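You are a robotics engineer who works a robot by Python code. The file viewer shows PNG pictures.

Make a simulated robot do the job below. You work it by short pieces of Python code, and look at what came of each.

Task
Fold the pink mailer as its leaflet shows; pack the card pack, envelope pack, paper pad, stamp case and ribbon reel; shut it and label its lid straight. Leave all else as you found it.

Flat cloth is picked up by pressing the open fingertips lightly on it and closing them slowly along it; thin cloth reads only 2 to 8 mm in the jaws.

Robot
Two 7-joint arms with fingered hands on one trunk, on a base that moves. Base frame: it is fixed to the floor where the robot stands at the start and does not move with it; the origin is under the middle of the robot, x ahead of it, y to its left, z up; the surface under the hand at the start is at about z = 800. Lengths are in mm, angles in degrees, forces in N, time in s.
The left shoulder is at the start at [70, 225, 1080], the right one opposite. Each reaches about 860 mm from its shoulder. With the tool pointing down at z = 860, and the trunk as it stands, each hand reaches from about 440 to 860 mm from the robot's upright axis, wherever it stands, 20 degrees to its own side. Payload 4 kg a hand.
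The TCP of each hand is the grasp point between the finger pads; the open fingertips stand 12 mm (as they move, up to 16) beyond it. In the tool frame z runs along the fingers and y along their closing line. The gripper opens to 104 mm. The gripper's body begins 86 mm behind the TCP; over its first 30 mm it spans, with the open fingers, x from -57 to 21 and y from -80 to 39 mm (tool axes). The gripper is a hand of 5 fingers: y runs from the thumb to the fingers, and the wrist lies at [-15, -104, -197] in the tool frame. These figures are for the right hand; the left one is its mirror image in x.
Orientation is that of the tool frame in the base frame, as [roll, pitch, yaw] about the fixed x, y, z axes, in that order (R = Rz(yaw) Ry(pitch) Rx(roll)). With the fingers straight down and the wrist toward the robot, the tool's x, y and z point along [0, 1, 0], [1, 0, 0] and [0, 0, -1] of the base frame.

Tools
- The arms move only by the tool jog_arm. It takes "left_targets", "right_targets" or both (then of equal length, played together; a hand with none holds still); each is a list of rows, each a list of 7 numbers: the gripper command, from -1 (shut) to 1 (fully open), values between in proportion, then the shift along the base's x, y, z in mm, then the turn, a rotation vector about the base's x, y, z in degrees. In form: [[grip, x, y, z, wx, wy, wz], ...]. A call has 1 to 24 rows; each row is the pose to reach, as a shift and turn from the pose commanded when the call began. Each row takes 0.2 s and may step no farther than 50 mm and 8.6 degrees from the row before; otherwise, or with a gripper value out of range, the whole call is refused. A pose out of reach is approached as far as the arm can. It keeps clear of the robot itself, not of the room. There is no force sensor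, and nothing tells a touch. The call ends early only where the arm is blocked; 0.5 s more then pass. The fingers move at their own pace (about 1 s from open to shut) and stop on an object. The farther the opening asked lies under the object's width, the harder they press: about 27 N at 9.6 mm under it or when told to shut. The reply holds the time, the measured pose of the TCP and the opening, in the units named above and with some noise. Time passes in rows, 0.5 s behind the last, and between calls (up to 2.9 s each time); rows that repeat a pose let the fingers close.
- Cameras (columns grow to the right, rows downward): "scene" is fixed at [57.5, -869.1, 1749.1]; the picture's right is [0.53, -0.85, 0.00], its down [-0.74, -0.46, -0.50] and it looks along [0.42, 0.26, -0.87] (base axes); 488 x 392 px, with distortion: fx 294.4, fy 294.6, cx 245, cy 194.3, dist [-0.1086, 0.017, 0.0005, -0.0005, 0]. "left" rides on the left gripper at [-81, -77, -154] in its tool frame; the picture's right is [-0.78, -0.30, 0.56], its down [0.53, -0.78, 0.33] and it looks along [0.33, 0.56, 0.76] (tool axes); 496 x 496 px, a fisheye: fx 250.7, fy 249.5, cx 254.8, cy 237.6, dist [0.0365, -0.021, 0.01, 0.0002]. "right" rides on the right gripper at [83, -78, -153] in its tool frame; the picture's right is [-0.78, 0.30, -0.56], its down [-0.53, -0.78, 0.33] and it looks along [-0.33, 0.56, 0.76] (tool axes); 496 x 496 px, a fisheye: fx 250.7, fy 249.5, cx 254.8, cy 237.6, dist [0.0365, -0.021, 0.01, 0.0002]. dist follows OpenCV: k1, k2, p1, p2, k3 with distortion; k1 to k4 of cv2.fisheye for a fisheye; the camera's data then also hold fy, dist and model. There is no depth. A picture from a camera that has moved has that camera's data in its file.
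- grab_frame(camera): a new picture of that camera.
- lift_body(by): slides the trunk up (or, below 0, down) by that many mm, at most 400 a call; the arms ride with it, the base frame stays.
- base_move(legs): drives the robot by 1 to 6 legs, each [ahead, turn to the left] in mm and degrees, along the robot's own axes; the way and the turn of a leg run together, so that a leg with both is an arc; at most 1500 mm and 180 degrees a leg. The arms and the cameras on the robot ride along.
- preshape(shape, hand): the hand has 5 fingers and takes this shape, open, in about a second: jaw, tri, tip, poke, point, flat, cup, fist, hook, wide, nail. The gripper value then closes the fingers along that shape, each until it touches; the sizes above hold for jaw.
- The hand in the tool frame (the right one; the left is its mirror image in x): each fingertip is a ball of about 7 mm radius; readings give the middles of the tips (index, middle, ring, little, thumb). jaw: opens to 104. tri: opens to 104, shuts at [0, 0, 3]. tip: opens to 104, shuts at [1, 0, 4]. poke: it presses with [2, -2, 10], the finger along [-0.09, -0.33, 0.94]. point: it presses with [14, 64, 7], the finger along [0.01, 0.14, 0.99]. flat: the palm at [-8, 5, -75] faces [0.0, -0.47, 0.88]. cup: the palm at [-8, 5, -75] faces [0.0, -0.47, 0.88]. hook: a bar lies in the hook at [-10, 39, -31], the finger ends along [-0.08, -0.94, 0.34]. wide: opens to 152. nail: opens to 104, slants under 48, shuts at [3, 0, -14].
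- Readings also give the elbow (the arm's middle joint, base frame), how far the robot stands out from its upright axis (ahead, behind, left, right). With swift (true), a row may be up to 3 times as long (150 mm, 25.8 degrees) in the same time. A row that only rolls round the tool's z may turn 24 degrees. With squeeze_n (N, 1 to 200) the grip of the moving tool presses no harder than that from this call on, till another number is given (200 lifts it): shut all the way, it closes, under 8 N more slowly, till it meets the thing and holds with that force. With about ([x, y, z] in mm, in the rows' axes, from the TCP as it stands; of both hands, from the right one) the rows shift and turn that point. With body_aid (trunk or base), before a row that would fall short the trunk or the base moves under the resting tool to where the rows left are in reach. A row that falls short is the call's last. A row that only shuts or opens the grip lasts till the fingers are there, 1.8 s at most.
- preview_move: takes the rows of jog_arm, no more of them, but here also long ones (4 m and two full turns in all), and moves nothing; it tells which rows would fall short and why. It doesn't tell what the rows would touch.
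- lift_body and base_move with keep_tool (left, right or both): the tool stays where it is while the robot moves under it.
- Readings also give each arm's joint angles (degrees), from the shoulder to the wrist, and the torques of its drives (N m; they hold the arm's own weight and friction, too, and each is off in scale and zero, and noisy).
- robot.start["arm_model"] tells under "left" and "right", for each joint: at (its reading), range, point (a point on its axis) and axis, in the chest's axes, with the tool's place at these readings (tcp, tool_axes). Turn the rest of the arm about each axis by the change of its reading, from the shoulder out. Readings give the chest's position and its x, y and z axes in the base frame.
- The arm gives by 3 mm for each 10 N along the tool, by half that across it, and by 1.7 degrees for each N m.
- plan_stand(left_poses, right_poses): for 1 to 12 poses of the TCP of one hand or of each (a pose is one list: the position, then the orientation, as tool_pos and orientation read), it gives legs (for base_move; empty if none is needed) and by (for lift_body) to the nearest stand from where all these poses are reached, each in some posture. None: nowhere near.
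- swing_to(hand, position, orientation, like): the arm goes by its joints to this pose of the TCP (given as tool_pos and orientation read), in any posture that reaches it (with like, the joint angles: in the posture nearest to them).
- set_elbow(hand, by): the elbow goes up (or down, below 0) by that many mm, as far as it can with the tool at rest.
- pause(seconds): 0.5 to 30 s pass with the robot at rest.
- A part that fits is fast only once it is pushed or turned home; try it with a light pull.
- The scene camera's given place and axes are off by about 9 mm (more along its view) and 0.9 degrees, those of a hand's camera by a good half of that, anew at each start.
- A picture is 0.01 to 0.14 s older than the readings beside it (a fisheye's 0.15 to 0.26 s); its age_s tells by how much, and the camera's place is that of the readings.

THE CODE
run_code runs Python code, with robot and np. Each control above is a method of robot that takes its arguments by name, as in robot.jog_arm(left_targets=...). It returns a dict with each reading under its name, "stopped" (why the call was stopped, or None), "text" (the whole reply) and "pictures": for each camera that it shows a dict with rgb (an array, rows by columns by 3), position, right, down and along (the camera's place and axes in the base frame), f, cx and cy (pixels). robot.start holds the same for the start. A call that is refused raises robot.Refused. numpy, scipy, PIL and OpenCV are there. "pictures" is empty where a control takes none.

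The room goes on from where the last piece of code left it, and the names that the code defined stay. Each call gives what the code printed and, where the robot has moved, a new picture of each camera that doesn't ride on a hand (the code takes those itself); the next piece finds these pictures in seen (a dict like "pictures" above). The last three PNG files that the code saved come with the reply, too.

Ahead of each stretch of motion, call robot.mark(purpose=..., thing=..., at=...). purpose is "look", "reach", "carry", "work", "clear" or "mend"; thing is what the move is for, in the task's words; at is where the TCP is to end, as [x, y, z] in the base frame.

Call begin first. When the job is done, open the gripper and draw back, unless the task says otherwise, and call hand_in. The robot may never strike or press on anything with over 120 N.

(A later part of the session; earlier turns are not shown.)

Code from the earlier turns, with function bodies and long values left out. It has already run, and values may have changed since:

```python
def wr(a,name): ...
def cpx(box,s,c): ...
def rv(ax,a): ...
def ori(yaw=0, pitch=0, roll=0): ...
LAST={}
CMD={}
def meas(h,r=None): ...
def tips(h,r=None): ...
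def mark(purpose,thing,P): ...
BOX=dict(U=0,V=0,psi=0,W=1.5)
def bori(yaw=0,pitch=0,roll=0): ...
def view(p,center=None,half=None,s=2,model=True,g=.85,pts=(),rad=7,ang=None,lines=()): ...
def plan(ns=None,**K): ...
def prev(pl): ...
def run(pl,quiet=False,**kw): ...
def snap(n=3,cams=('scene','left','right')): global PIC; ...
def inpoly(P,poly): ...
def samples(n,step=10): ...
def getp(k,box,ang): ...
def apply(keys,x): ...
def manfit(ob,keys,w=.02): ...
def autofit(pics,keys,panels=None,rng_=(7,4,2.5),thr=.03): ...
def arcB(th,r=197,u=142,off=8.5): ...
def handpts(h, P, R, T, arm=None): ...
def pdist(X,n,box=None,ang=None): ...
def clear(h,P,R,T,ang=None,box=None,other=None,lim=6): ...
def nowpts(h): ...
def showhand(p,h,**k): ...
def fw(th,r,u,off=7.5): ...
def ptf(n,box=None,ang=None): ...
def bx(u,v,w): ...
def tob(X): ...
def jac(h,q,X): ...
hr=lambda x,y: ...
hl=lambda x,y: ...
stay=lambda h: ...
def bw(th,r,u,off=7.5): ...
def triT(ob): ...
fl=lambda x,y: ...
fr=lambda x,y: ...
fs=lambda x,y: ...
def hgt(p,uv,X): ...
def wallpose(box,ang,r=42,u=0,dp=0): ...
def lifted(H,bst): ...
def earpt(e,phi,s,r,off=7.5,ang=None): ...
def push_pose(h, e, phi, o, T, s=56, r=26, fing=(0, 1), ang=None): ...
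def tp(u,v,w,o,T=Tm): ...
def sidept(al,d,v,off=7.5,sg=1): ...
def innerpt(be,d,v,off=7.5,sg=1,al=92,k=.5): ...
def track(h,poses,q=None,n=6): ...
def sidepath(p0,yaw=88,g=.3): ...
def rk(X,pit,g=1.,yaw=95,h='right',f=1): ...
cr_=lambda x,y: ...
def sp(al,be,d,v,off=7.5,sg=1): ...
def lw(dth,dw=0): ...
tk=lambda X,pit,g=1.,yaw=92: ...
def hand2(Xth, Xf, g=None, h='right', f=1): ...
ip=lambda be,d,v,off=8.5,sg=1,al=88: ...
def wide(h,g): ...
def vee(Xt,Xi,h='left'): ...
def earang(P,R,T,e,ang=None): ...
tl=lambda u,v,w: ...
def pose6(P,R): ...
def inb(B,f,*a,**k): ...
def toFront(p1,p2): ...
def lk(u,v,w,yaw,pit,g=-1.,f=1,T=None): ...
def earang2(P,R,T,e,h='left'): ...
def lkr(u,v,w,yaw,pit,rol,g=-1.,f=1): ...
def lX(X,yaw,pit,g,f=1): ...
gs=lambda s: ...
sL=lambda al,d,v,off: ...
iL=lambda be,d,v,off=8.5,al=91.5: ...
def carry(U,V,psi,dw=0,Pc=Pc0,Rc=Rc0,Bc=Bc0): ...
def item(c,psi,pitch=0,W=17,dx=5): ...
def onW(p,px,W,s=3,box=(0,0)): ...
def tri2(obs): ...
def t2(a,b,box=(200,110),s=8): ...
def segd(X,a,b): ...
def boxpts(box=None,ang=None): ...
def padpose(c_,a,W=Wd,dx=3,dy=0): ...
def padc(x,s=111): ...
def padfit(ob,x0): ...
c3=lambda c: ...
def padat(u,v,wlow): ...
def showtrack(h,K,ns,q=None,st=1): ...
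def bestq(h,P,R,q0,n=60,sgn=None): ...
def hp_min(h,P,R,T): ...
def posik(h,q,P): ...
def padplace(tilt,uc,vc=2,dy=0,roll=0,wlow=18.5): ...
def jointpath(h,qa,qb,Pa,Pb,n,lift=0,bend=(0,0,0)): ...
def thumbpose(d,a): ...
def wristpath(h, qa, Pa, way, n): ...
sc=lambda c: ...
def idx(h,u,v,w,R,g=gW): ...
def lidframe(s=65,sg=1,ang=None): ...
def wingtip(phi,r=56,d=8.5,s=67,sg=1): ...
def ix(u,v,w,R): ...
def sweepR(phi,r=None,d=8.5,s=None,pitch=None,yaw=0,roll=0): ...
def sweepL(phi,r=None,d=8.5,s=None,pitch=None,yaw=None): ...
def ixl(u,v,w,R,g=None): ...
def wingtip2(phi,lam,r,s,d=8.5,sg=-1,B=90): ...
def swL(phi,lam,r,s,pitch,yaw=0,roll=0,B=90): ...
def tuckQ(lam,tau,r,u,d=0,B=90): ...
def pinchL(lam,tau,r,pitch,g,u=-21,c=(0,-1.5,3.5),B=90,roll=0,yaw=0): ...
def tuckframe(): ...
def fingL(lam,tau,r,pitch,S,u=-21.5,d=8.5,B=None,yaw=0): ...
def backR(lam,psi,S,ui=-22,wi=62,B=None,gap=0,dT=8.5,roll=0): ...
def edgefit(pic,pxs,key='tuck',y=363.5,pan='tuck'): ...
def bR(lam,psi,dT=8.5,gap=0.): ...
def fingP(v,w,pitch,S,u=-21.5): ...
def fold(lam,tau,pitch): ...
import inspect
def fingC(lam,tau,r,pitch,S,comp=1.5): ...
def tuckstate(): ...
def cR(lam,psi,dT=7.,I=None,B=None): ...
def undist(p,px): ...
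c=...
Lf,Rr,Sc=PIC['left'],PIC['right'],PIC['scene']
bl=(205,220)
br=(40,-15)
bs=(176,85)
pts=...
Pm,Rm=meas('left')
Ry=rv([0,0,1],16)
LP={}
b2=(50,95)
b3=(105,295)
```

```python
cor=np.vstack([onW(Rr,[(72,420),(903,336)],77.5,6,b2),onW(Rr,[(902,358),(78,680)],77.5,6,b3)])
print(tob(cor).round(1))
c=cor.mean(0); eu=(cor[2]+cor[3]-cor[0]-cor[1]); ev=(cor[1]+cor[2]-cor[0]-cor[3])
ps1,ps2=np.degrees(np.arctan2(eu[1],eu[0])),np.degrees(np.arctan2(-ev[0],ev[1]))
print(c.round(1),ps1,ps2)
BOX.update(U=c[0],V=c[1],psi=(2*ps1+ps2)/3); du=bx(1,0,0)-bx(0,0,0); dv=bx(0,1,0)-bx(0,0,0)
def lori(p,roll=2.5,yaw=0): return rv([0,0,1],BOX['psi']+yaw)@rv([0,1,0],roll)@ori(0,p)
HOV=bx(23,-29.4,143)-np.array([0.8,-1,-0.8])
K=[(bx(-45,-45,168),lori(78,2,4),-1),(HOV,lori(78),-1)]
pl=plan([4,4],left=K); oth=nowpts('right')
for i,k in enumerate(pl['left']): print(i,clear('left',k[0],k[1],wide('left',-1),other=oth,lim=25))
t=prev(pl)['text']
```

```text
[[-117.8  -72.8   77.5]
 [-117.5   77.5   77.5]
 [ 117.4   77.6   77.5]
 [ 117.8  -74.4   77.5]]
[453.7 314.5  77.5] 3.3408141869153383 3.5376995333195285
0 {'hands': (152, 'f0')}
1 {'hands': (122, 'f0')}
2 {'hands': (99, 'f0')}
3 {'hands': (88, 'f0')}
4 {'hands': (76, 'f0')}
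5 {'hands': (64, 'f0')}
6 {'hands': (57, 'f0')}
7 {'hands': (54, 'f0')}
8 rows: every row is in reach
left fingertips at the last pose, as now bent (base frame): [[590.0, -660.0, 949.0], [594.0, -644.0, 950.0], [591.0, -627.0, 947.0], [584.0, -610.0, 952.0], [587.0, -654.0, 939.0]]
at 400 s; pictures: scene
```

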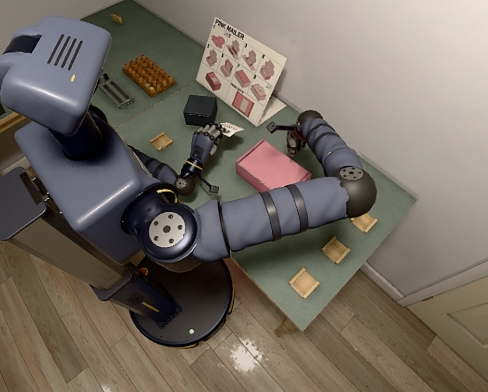

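```python
mark('carry','label',HOV); run(pl)
snap(3); Lf,Rr,Sc=PIC['left'],PIC['right'],PIC['scene']
print(np.array(LAST['left_fingertips']).round(1), tob(meas('left')[0]).round(1))
TG=[bx(u,v,77) for u,v in [(-18,-56.5),(58,-56.5),(58,56.5),(-18,56.5),(-18,-56.5)]]
wr(view(Lf,center=(290,300),half=95,s=5,model=False,g=.7,lines=[TG]),'l.png')
wr(view(Rr,center=(165,295),half=95,s=5,model=False,g=.9,lines=[TG]),'r.png')
```

```text
left P [478.  287.3 144.6] err [ 0.4 -0.3  0.8] [0.1 0.1 0.1] gap 0.6 q [ 22.  -2. -79.  75. -96. -82. 100.] tq [5.87, -7.42, 1.47, 7.73, -1.15, -0.04, -0.32] elb [183. -15. 145.]
right P [476.6 371.3 143.7] err [-1.6  1.5  1.7] [0.3 0.3 0. ] gap 6.1 q [  98.   32. -119.   90.   93.  -38.    9.] tq [15.92, -0.59, 6.3, -1.34, -0.18, 0.56, 0.05] elb [760. 159. 481.]
[[ -6.3   7.3   3.2]
 [ 11.3   7.2   2.8]
 [ 27.    2.9  -1.4]
 [ 42.9   4.8 -12.2]
 [  0.3  -3.5   1.7]] [ 22.6 -28.6 144.6]
left box (195, 205, 385, 395) s 5
right box (70, 200, 260, 390) s 5
at 402 s; pictures: scene, l.png, r.png
```

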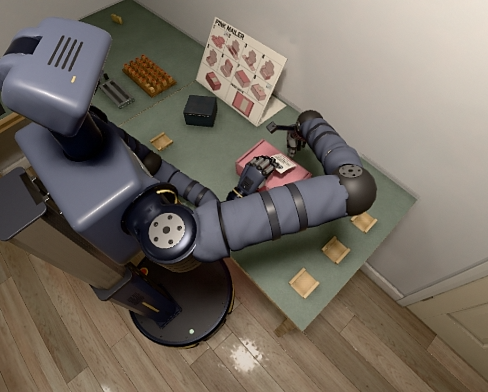

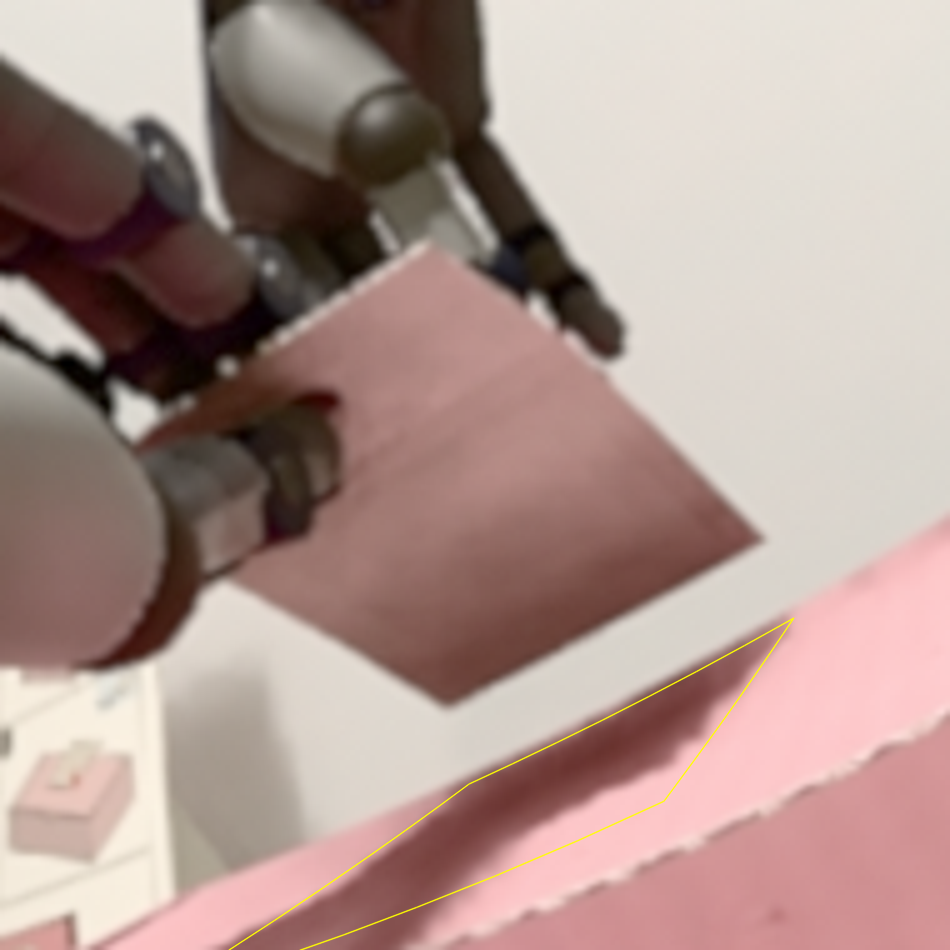

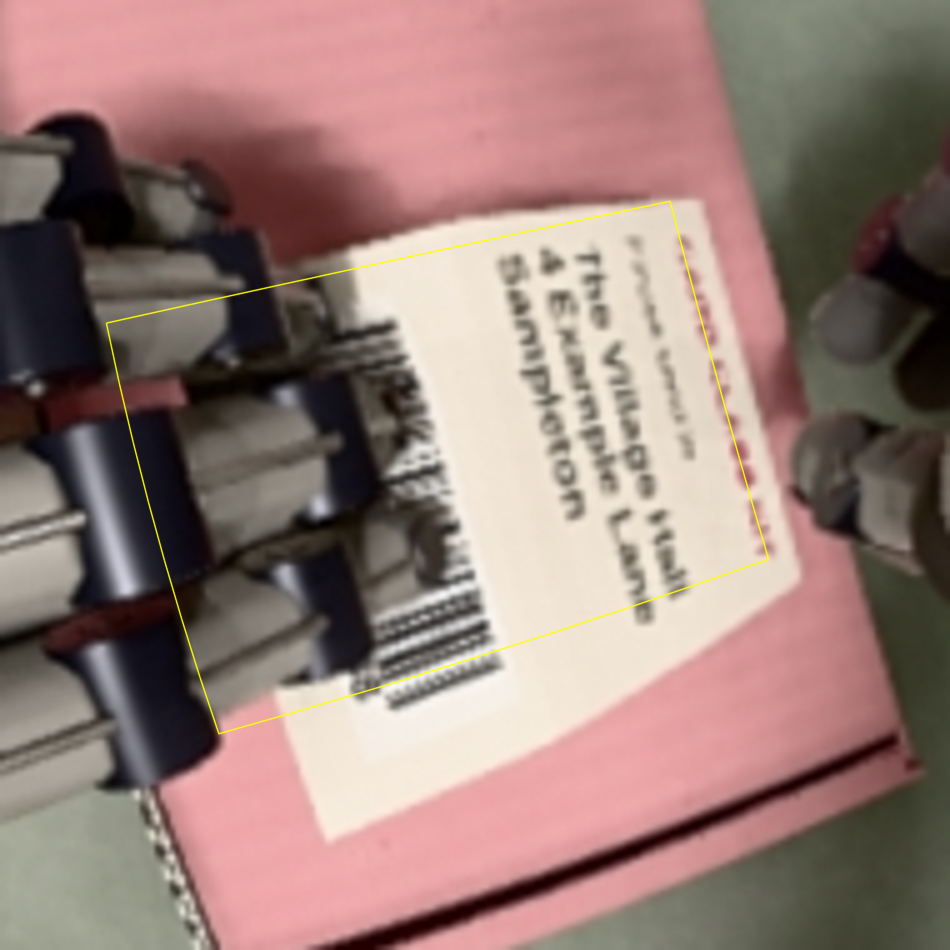

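```python
bl=(195,205); br=(70,200)
pts={'nearR':[(Lf,cpx(bl,5,(430,241))),(Rr,cpx(br,5,(328,843)))],
     'farR':[(Lf,cpx(bl,5,(766,539))),(Rr,cpx(br,5,(803,583)))],
     'farL':[(Lf,cpx(bl,5,(449,709))),(Rr,cpx(br,5,(702,199)))]}
for k,v in pts.items():
    X,e=triT(v); LP[k]=X; print(k,tob(X).round(1),e)
print('box corner check (117.5,77.5?)',tob(onW(Rr,[(924,772)],77.5,5,br)).round(1))
wr(view(Rr,center=(130,175),half=80,s=6,model=False,g=1.),'r2.png')
wr(view(Rr,center=(185,375),half=80,s=6,model=False,g=1.),'r3.png')
```

```text
nearR [ 61.5 -41.1 148.9] [0.2 0.2]
farR [61.4 55.9 93. ] [0.3 0.3]
farL [-14.7  57.1  93.1] [0.4 0.4]
box corner check (117.5,77.5?) [[115.1  76.2  77.5]]
right box (50, 95, 210, 255) s 6
right box (105, 295, 265, 455) s 6
at 402 s; pictures: r2.png, r3.png
```

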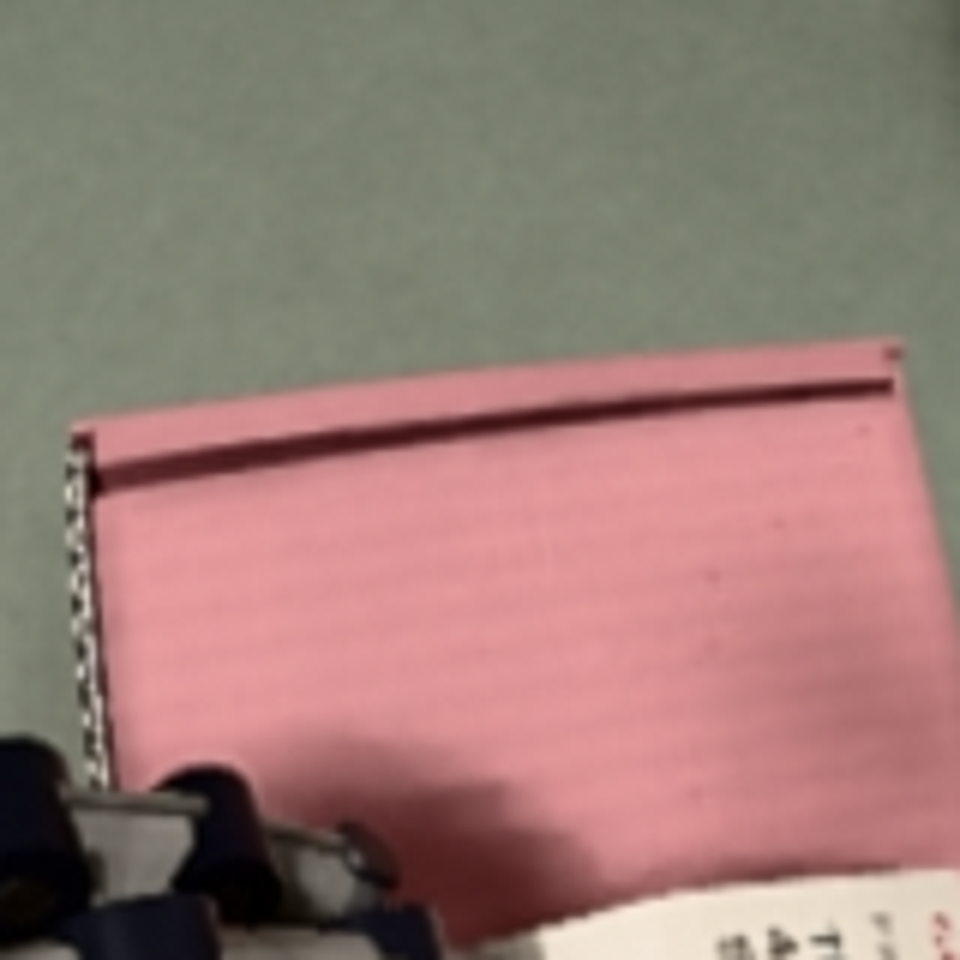

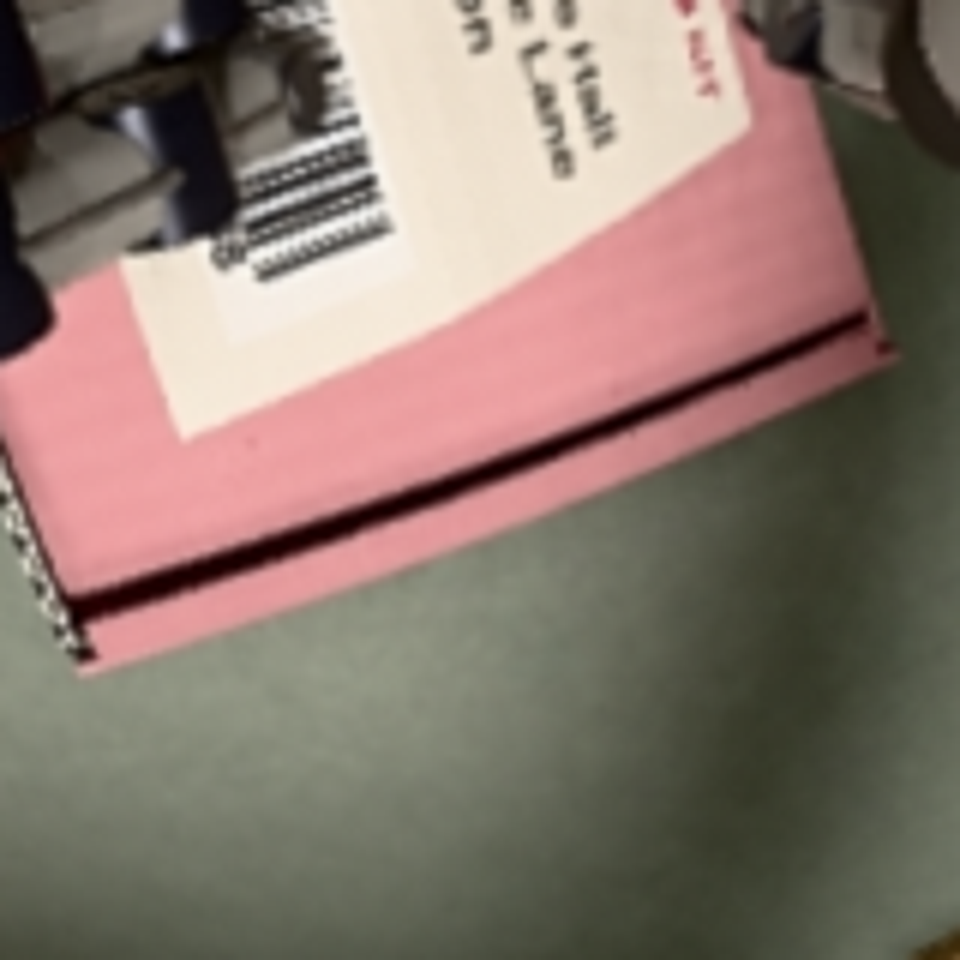

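```python
cor=np.vstack([onW(Rr,[(72,420),(903,336)],77.5,6,b2),onW(Rr,[(902,358),(78,680)],77.5,6,b3)])
c=cor.mean(0); eu=(cor[2]+cor[3]-cor[0]-cor[1]); ev=(cor[1]+cor[2]-cor[0]-cor[3])
ps1,ps2=np.degrees(np.arctan2(eu[1],eu[0])),np.degrees(np.arctan2(-ev[0],ev[1])); print(c.round(1),ps1,ps2)
psi_old=BOX['psi']; BOX.update(U=c[0],V=c[1],psi=(2*ps1+ps2)/3); du=bx(1,0,0)-bx(0,0,0); dv=bx(0,1,0)-bx(0,0,0)
for k in ('nearR','farR','farL'): print(k,tob(LP[k]).round(1))
fc=tob((LP['farR']+LP['farL'])/2); Pc=CMD['left'][0]; print('far centre',fc.round(1),'cmd',tob(Pc).round(1))
yw=0.4+psi_old-BOX['psi']
base=Pc+(20+0.6-fc[0])*du+(57.2-fc[1])*dv     # far edge on its line
wl=Pc[2]-(fc[2]-77.3)                          # TCP height at first touch
def lay(h,hor,p): return (np.r_[(base-(hor-85.1)*dv)[:2],wl-51.5+h],lori(p,2.5,yw),-1)
K=[lay(58,85.1,78),lay(50,85.9,77.5),lay(38,91.6,72),lay(27,94.3,66)]
for k in K:
    X,r_,l_=handpts('left',k[0],k[1],wide('left',-1))
    print(tob(k[0]).round(1),'low',round((X[:,2]-r_).min(),1),clear('left',k[0],k[1],wide('left',-1),lim=16))
pl=plan([2,2,3,3],left=K); t=prev(pl)['text']
```

```text
[451.9 315.7  77.5] 3.222591149843938 3.4363811282446832
nearR [ 63.3 -42.2 148.9]
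farR [63.  54.7 93. ]
farL [-13.2  55.9  93.1]
far centre [24.9 55.3 93.1] cmd [ 24.  -29.6 143.8]
[ 19.7 -27.7 134.5] low 28.5 {}
[ 19.7 -28.5 126.5] low 22.3 {}
[ 19.7 -34.2 114.5] low 31.2 {}
[ 19.7 -36.9 103.5] low 43.3 {'F:th': 15.2, 'lid:th': 12.2, 'tuck:th': 15.9}
10 rows: every row is in reach
left fingertips at the last pose, as now bent (base frame): [[584.0, -655.0, 908.0], [587.0, -639.0, 908.0], [585.0, -622.0, 907.0], [579.0, -604.0, 914.0], [580.0, -648.0, 898.0]]
at 402 s; pictures: scene
```

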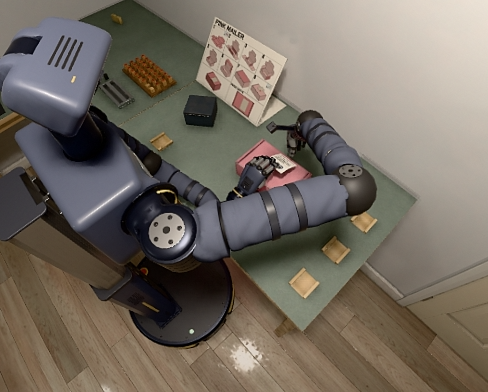

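```python
K=[lay(58,85.1,78),lay(50,85.9,77.5),lay(37,92,73),lay(24,95.2,68)]
pl=plan([2,2,3,3],left=K); mark('carry','label',K[-1][0]); run(pl)
snap(3); Lf,Rr,Sc=PIC['left'],PIC['right'],PIC['scene']
print(tob(meas('left')[0]).round(1))
TG=[bx(u,v,77) for u,v in [(-18,-56.5),(58,-56.5),(58,56.5),(-18,56.5),(-18,-56.5)]]
wr(view(Lf,center=(290,280),half=95,s=5,model=False,g=.7),'l.png')
wr(view(Rr,center=(165,295),half=95,s=5,model=False,g=.9,lines=[TG]),'r.png')
```

```text
left P [474.6 278.   99. ] err [ 0.8 -1.1 -1.5] [ 0.2  0.2 -0.1] gap 1.1 q [ 22.  -1. -84.  76. -84. -84.  99.] tq [6.33, -8.21, 1.86, 7.94, -1.22, -0.01, -0.39] elb [180. -14. 146.]
right P [476.7 371.4 143.2] err [-1.6  1.6  1.2] [0.3 0.3 0. ] gap 6.1 q [  98.   32. -119.   90.   93.  -38.    9.] tq [16.62, -0.17, 6.6, -1.04, -0.07, 0.51, -0.01] elb [760. 159. 481.]
[ 20.4 -38.9  99. ]
left box (195, 185, 385, 375) s 5
right box (70, 200, 260, 390) s 5
at 405 s; pictures: scene, l.png, r.png
```

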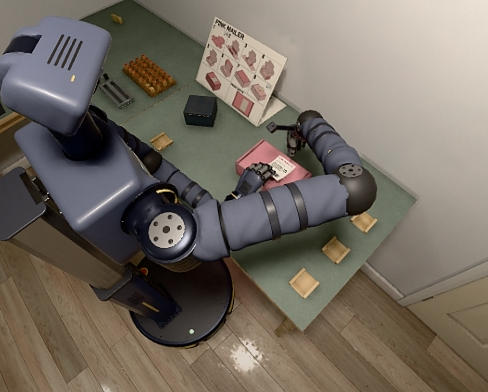

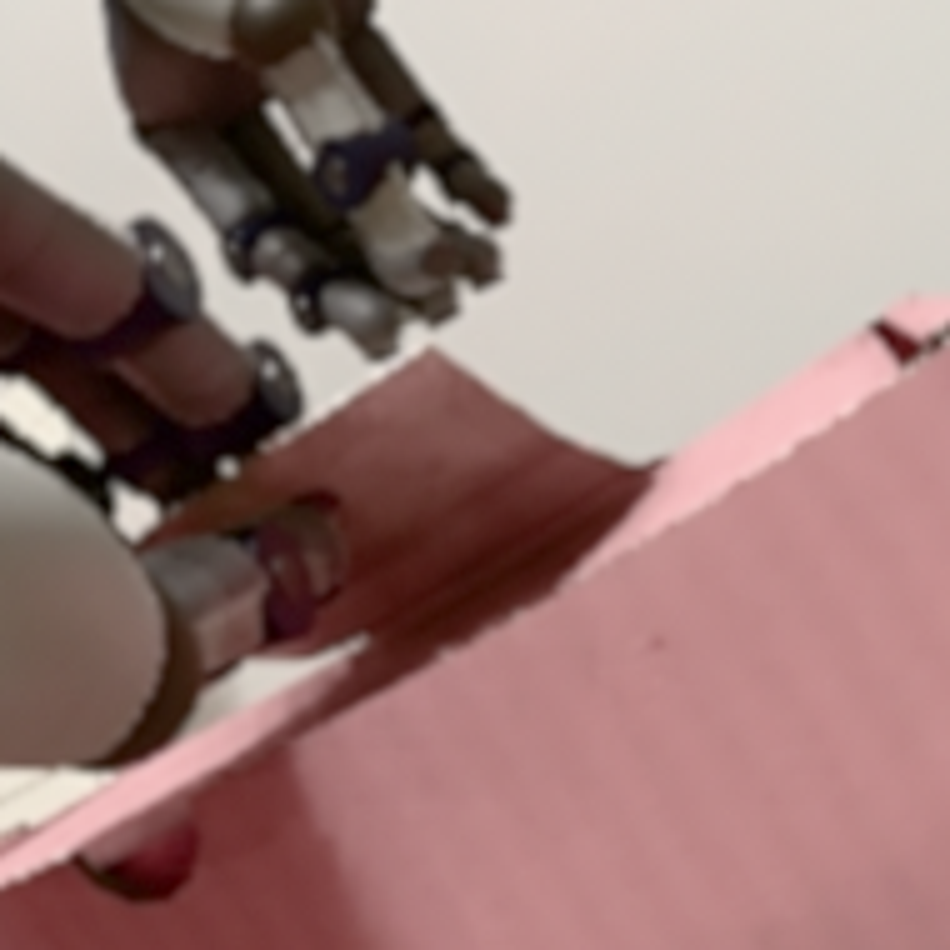

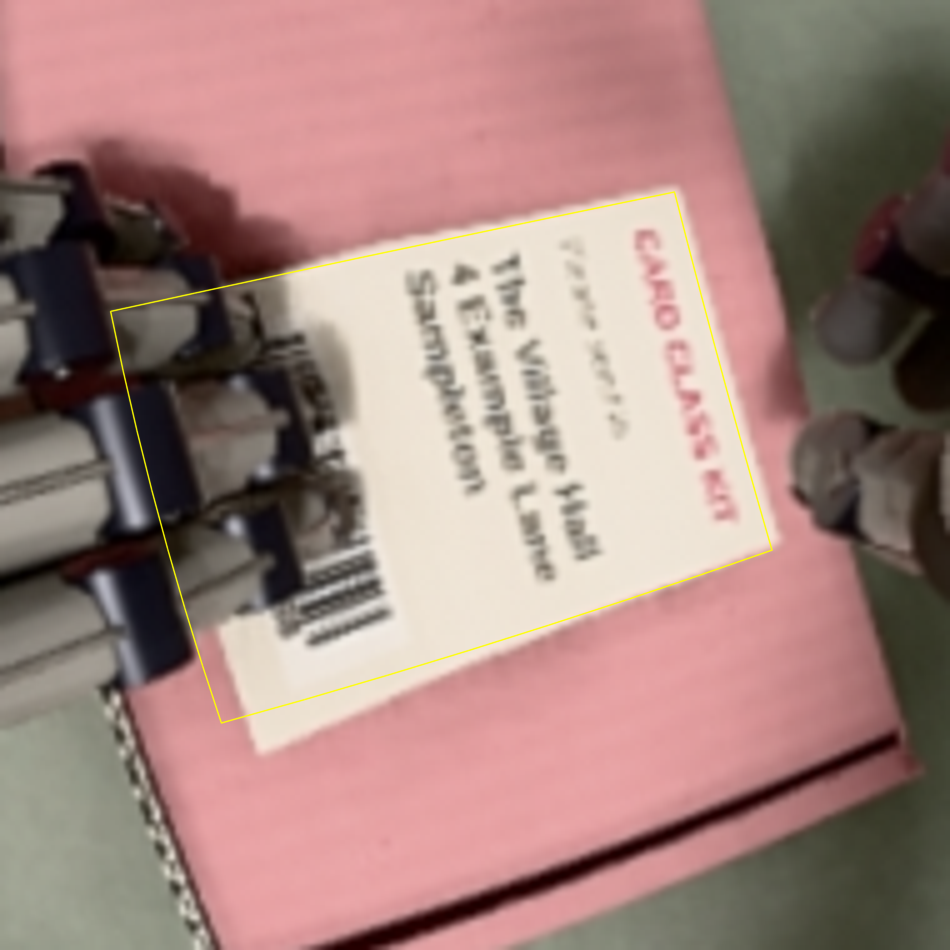

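```python
gP=gs(46); TP=wide('right',gP); RP=bori(72,-1.5)
def press(v,w,u=20):
    X=TP[[0,1,4]]@RP.T; c=(X[:2].mean(0)+X[2])/2
    return bx(u,v,w)-c-np.array([-0.5,1.3,1.2]),RP,gP
lidw=lambda v:77.3-(75-v)*0.024
print((TP@RP.T@rv([0,0,1],BOX['psi'])).round(1))
KA=[press(42,105),press(42,lidw(42)+9),press(42,lidw(42)+5)]
oth=nowpts('left')
for k in KA: print(tob(k[0]).round(1),tob(k[0]+TP@RP.T)[[0,1,2,4]].round(0).tolist(),clear('right',k[0],k[1],TP,other=oth,lim=4))
pl=plan([3,3,2],right=KA); t=prev(pl)['text']
```

```text
[[-23.3   1.3  -4.3]
 [-18.   17.4  -4.6]
 [-14.   33.3  -0.6]
 [-10.2  47.8  13.5]
 [ 22.3  -7.2  -2.1]]
[ 19.6  39.6 107.1] [[-4.0, 41.0, 103.0], [2.0, 57.0, 102.0], [6.0, 73.0, 106.0], [42.0, 32.0, 105.0]] {'hands': (53, 'th')}
[19.6 39.6 87.6] [[-4.0, 41.0, 83.0], [2.0, 57.0, 83.0], [6.0, 73.0, 87.0], [42.0, 32.0, 85.0]] {'B:f2': 3.3, 'lid:f2': 3.2, 'lid:f0': -0.2, 'lid:th': 2.1, 'lid:f1': -0.6, 'hands': (50, 'th')}
[19.6 39.6 83.6] [[-4.0, 41.0, 79.0], [2.0, 57.0, 79.0], [6.0, 73.0, 83.0], [42.0, 32.0, 81.0]] {'B:f2': -0.7, 'lid:f2': -0.8, 'lid:f0': -4.2, 'lid:th': -1.9, 'lid:f1': -4.6, 'hands': (49, 'th')}
10 rows: every row is in reach
right fingertips at the last pose, as now bent (base frame): [[657.0, -650.0, 880.0], [671.0, -660.0, 880.0], [686.0, -666.0, 883.0], [700.0, -672.0, 896.0], [651.0, -673.0, 882.0]]
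at 405 s; pictures: scene
```

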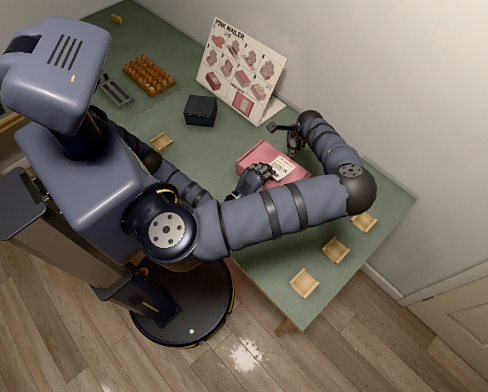

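```python
RP=bori(72,1.3)
KA=[press(37,105),press(36,lidw(36)+10),press(36,lidw(36)+5)]
print(tob(KA[-1][0]+TP@RP.T)[[0,1,2,4]].round(1).tolist())
pl=plan([3,3,2],right=KA); mark('work','press the label onto the lid',KA[-1][0]); run(pl,squeeze_n=200)
snap(3,('left','right')); Lf,Rr=PIC['left'],PIC['right']
print(tob(tips('right')).round(1).tolist())
wr(view(Lf,center=(290,280),half=95,s=5,model=False,g=.7),'l.png')
wr(view(Rr,s=2,model=False,g=.9,lines=[TG]),'r.png')
```

```text
[[-3.7, 34.9, 80.3], [1.6, 51.1, 80.0], [5.7, 66.8, 84.0], [41.9, 26.4, 80.2]]
left P [474.6 277.8  99.5] err [ 0.9 -1.3 -1. ] [ 0.2  0.2 -0.1] gap 1.2 q [ 22.  -1. -84.  76. -84. -84.  99.] tq [6.83, -7.61, 1.4, 7.84, -1.45, -0.19, -0.28] elb [178. -13. 144.]
right P [469.5 352.1  89.4] err [-0.2  1.8  6. ] [ 0.1 -0.1 -0.2] gap 29.6 q [  81.   38. -106.   85.  110.  -36.  -42.] tq [12.13, 0.27, 3.39, -0.22, -0.31, 0.19, -0.16] elb [788. 141. 404.]
[[-4.2, 36.7, 85.9], [0.4, 52.4, 86.1], [6.4, 68.4, 88.6], [8.8, 84.1, 102.0], [42.8, 27.2, 85.5]]
left box (195, 185, 385, 375) s 5
right box (0, 0, 496, 496) s 2
at 407 s; pictures: scene, l.png, r.png
```

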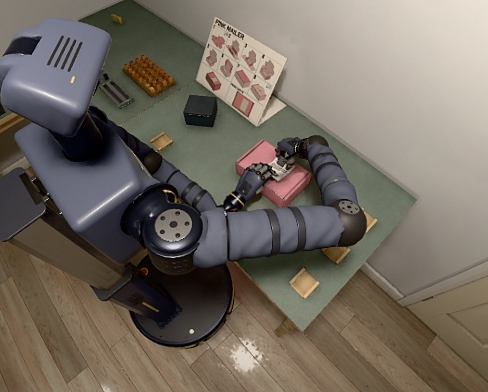

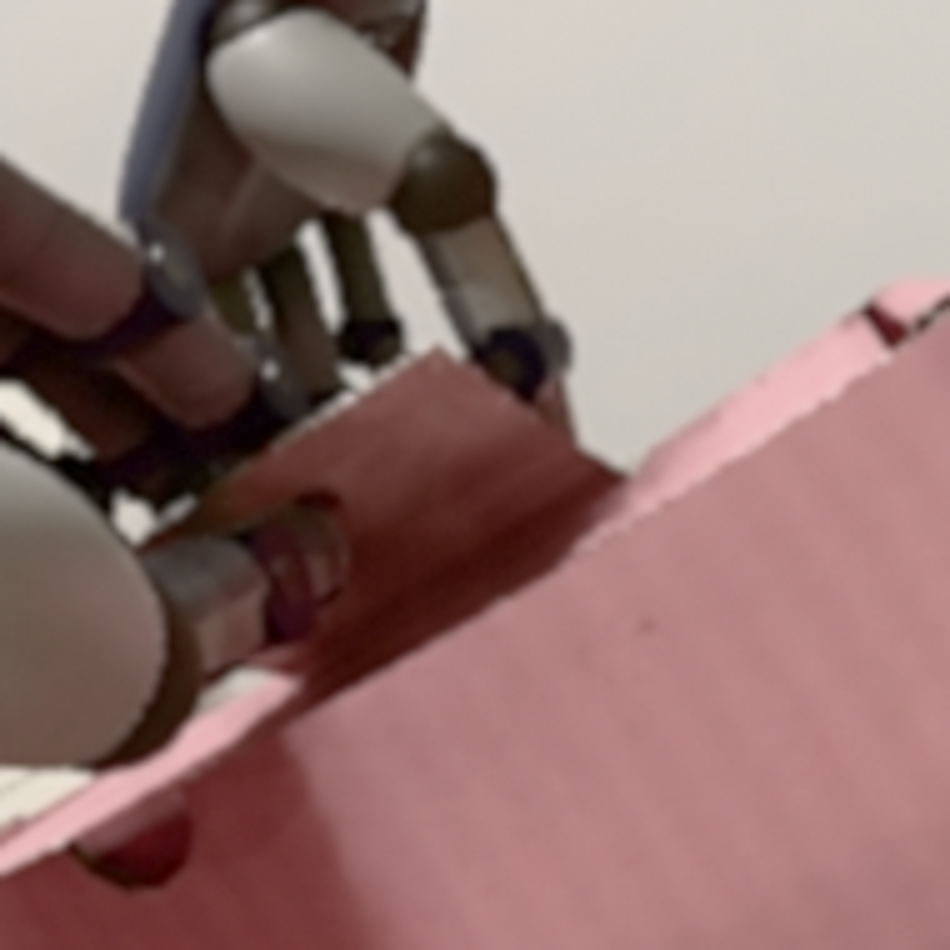

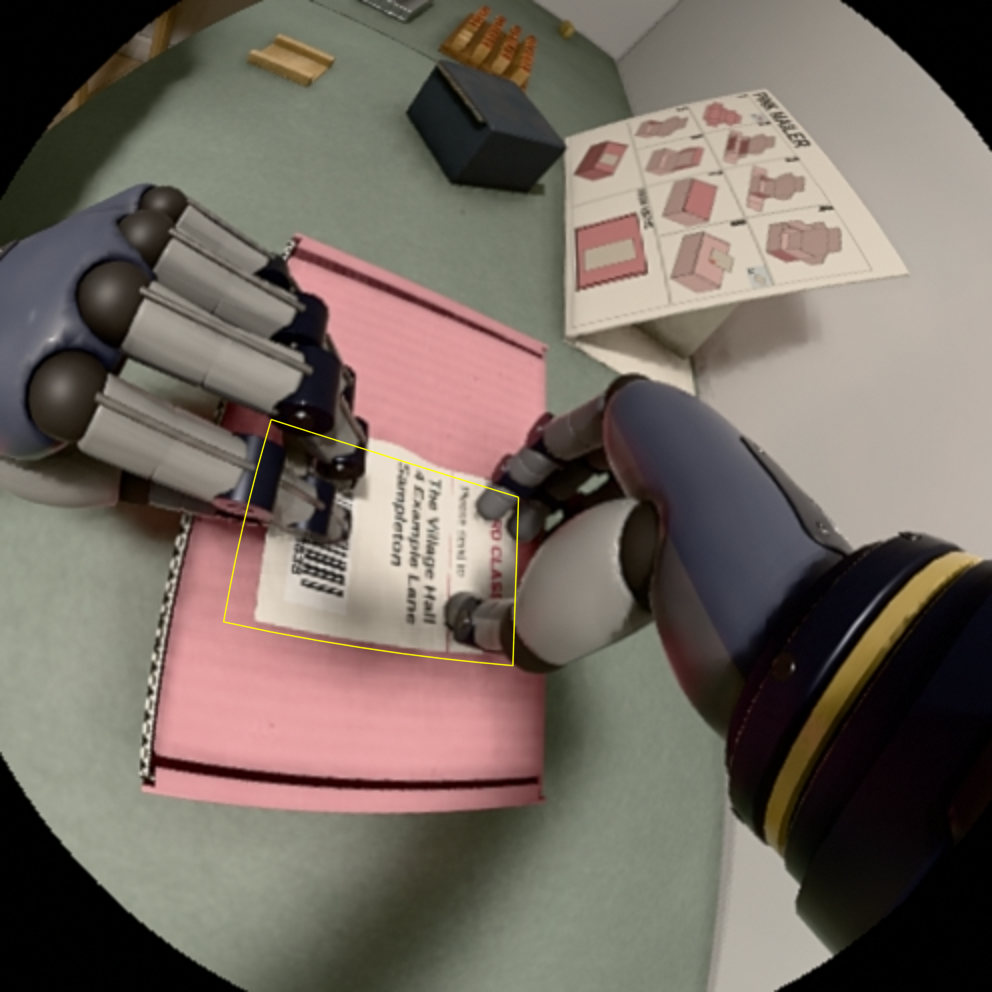

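```python
snap(6,('right',)); Rr=PIC['right']
wr(view(Rr,center=(205,278),half=80,s=6,model=False,g=.9),'r.png')
```

```text
right box (125, 198, 285, 358) s 6
at 407 s; pictures: r.png
```

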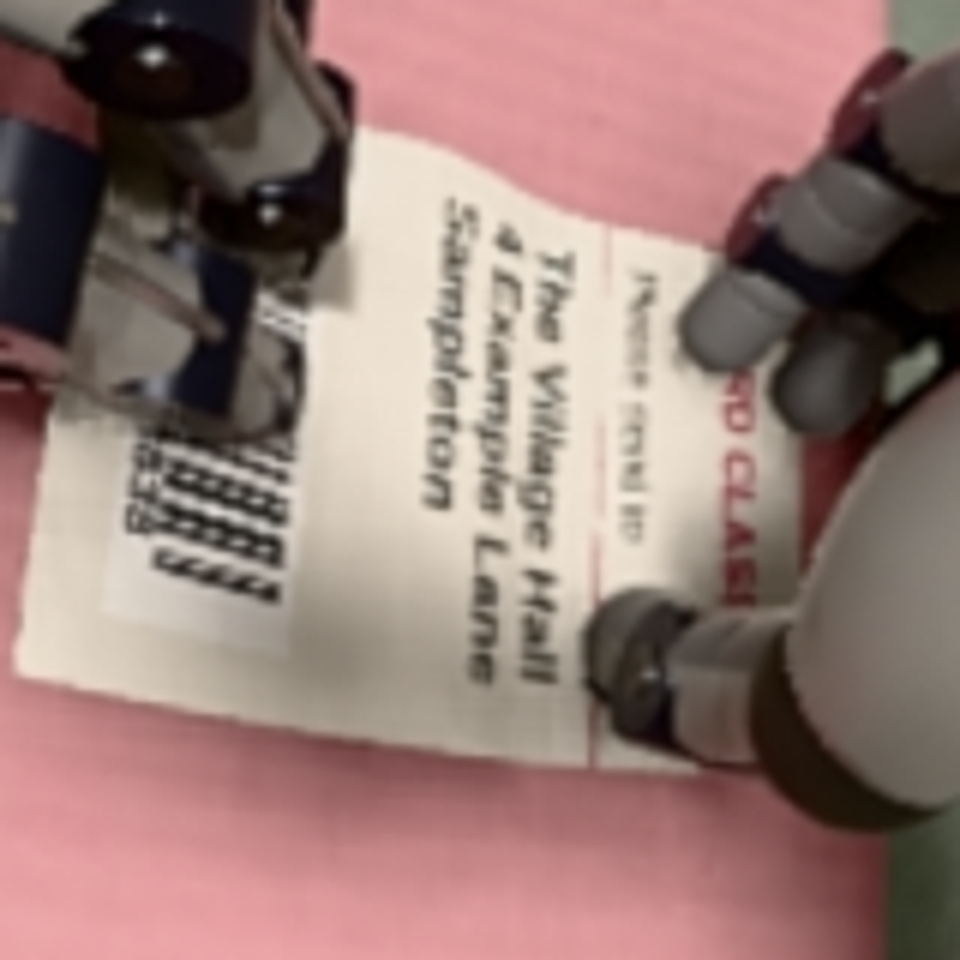

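```python
PL0,RL0,_=stay('left')
KL=[(PL0+[0,0,5],RL0,gs(30)),(PL0-30*dv+[0,0,5],lori(66,1.5),gs(32)),fingP(-94,92,60,34,u=8),fingP(-92,66,56,36,u=8),fingP(-84.5,61,56,36,u=8)]
pl=plan([3,4,2,2,2],left=KL); oth=nowpts('right'); ok=True
for i,k in enumerate(pl['left']):
    c=clear('left',k[0],k[1],wide('left',k[2]),lim=8); print(i,tob(k[0]).round(0),c)
t=prev(pl)['text']
```

```text
0 [ 20. -38. 102.] {'F:th': 7.7}
1 [ 20. -38. 104.] {'F:th': 7.1}
2 [ 20. -38. 106.] {'F:th': 5.9, 'lid:th': 7.0, 'tuck:th': 7.0}
3 [ 20. -40. 106.] {'F:th': 5.5, 'lid:th': 6.9, 'tuck:th': 7.0}
4 [ 20. -47. 106.] {'F:th': 5.6, 'lid:th': 7.0, 'tuck:th': 7.0}
5 [ 20. -57. 106.] {'F:th': 5.9, 'lid:th': 7.0, 'tuck:th': 7.2}
6 [ 20. -68. 106.] {'F:th': 6.0, 'lid:th': 7.0, 'tuck:th': 7.0}
7 [ 15. -90.  96.] {}
8 [  11. -106.   80.] {}
9 [  10. -106.   64.] {}
10 [  10. -105.   54.] {}
11 [  10. -102.   50.] {'F:f0': 6.1, 'F:f1': 5.9}
12 [ 10. -98.  49.] {'F:f2': 4.7, 'F:f0': 2.1, 'F:f1': 2.0, 'tuck:f0': 6.5, 'tuck:f1': 6.3}
13 rows: every row is in reach
left fingertips at the last pose, as now bent (base frame): [[527.0, -634.0, 852.0], [531.0, -616.0, 851.0], [529.0, -600.0, 851.0], [524.0, -583.0, 859.0], [522.0, -626.0, 843.0]]
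at 407 s; pictures: scene
```

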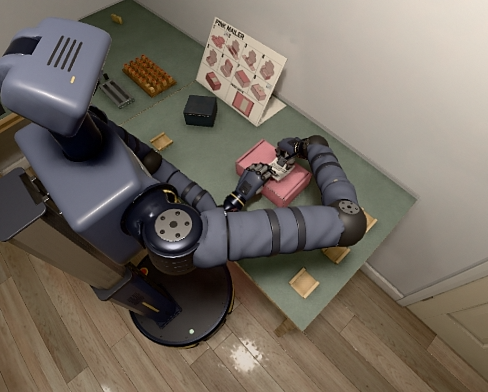

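```python
pl=plan([3,4],left=KL[:2]); mark('clear','label',KL[1][0]); run(pl,squeeze_n=200)
snap(3,('left','right')); Lf,Rr=PIC['left'],PIC['right']
wr(view(Lf,center=(290,280),half=95,s=5,model=False,g=.7),'l.png')
wr(view(Rr,center=(185,278),half=100,s=5,model=False,g=.9,lines=[TG]),'r.png')
```

```text
left P [476.2 247.8 103.9] err [ 0.7 -1.3 -1.6] [ 0.4 -0.1 -0.1] gap 19.3 q [ 20.  -0. -85.  81. -84. -86.  96.] tq [4.21, -8.42, 0.11, 8.31, -1.56, -0.19, -0.33] elb [174. -27. 142.]
right P [468.1 351.2  89.3] err [-1.7  0.9  5.9] [ 0.  -0.2 -0.5] gap 31.2 q [  81.   38. -106.   85.  110.  -35.  -42.] tq [13.15, 1.49, 3.36, -0.77, -0.65, 0.39, -0.25] elb [784. 137. 402.]
left box (195, 185, 385, 375) s 5
right box (85, 178, 285, 378) s 5
at 409 s; pictures: scene, l.png, r.png
```

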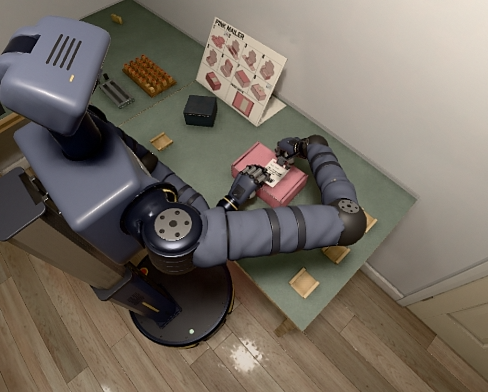

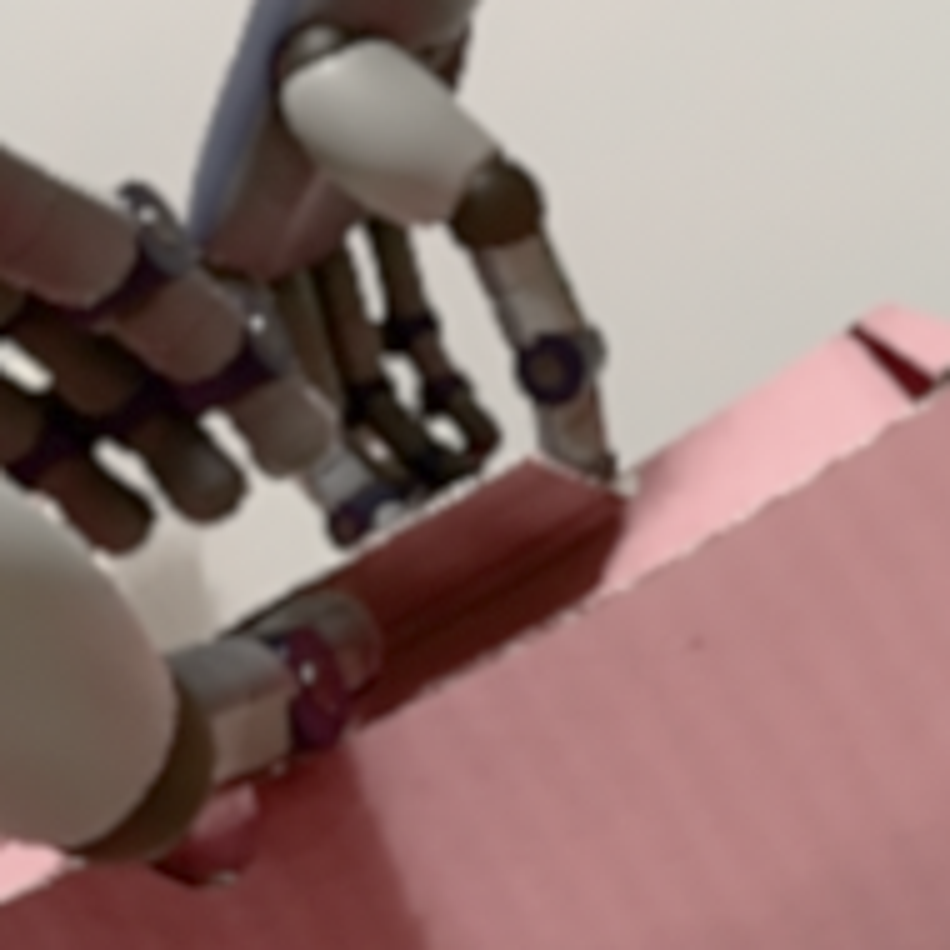

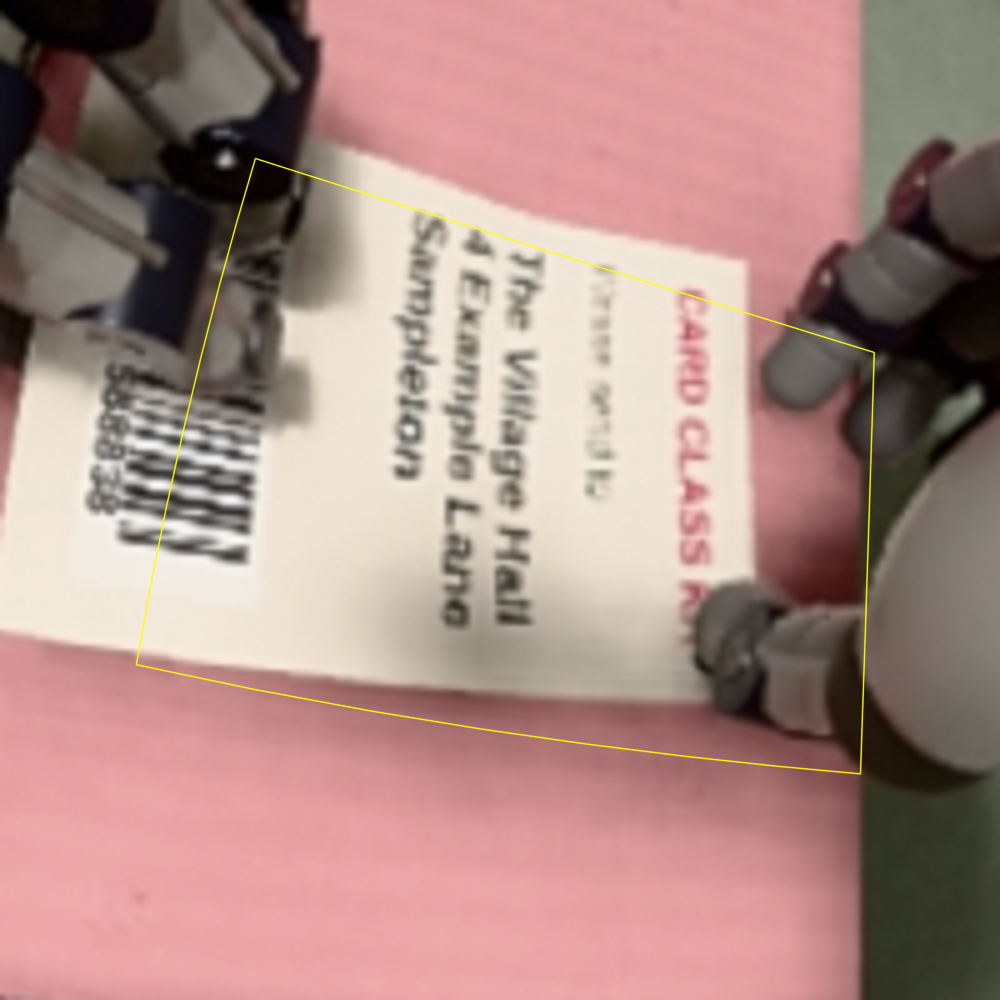

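```python
snap(5); Lf,Rr,Sc=PIC['left'],PIC['right'],PIC['scene']
print(tob(tips('left')).round(1).tolist()); print(tob(tips('right')).round(1).tolist())
wr(view(Rr,s=2,model=False,g=.9),'r.png')
wr(view(Lf,s=2,model=False,g=.7,pts=tips('left')),'l.png')
wr(view(Rr,center=(165,270),half=100,s=5,model=False,g=.9),'r2.png')
```

```text
[[26.1, -59.1, 116.5], [8.8, -59.4, 116.2], [-5.9, -63.0, 119.3], [-22.7, -72.7, 126.0], [19.7, -74.7, 85.2]]
[[-5.9, 34.9, 85.9], [-0.9, 51.7, 86.0], [5.1, 67.7, 88.5], [7.6, 83.4, 101.9], [39.5, 27.4, 86.8]]
right box (0, 0, 496, 496) s 2
left box (0, 0, 496, 496) s 2
right box (65, 170, 265, 370) s 5
at 409 s; pictures: r.png, l.png, r2.png
```

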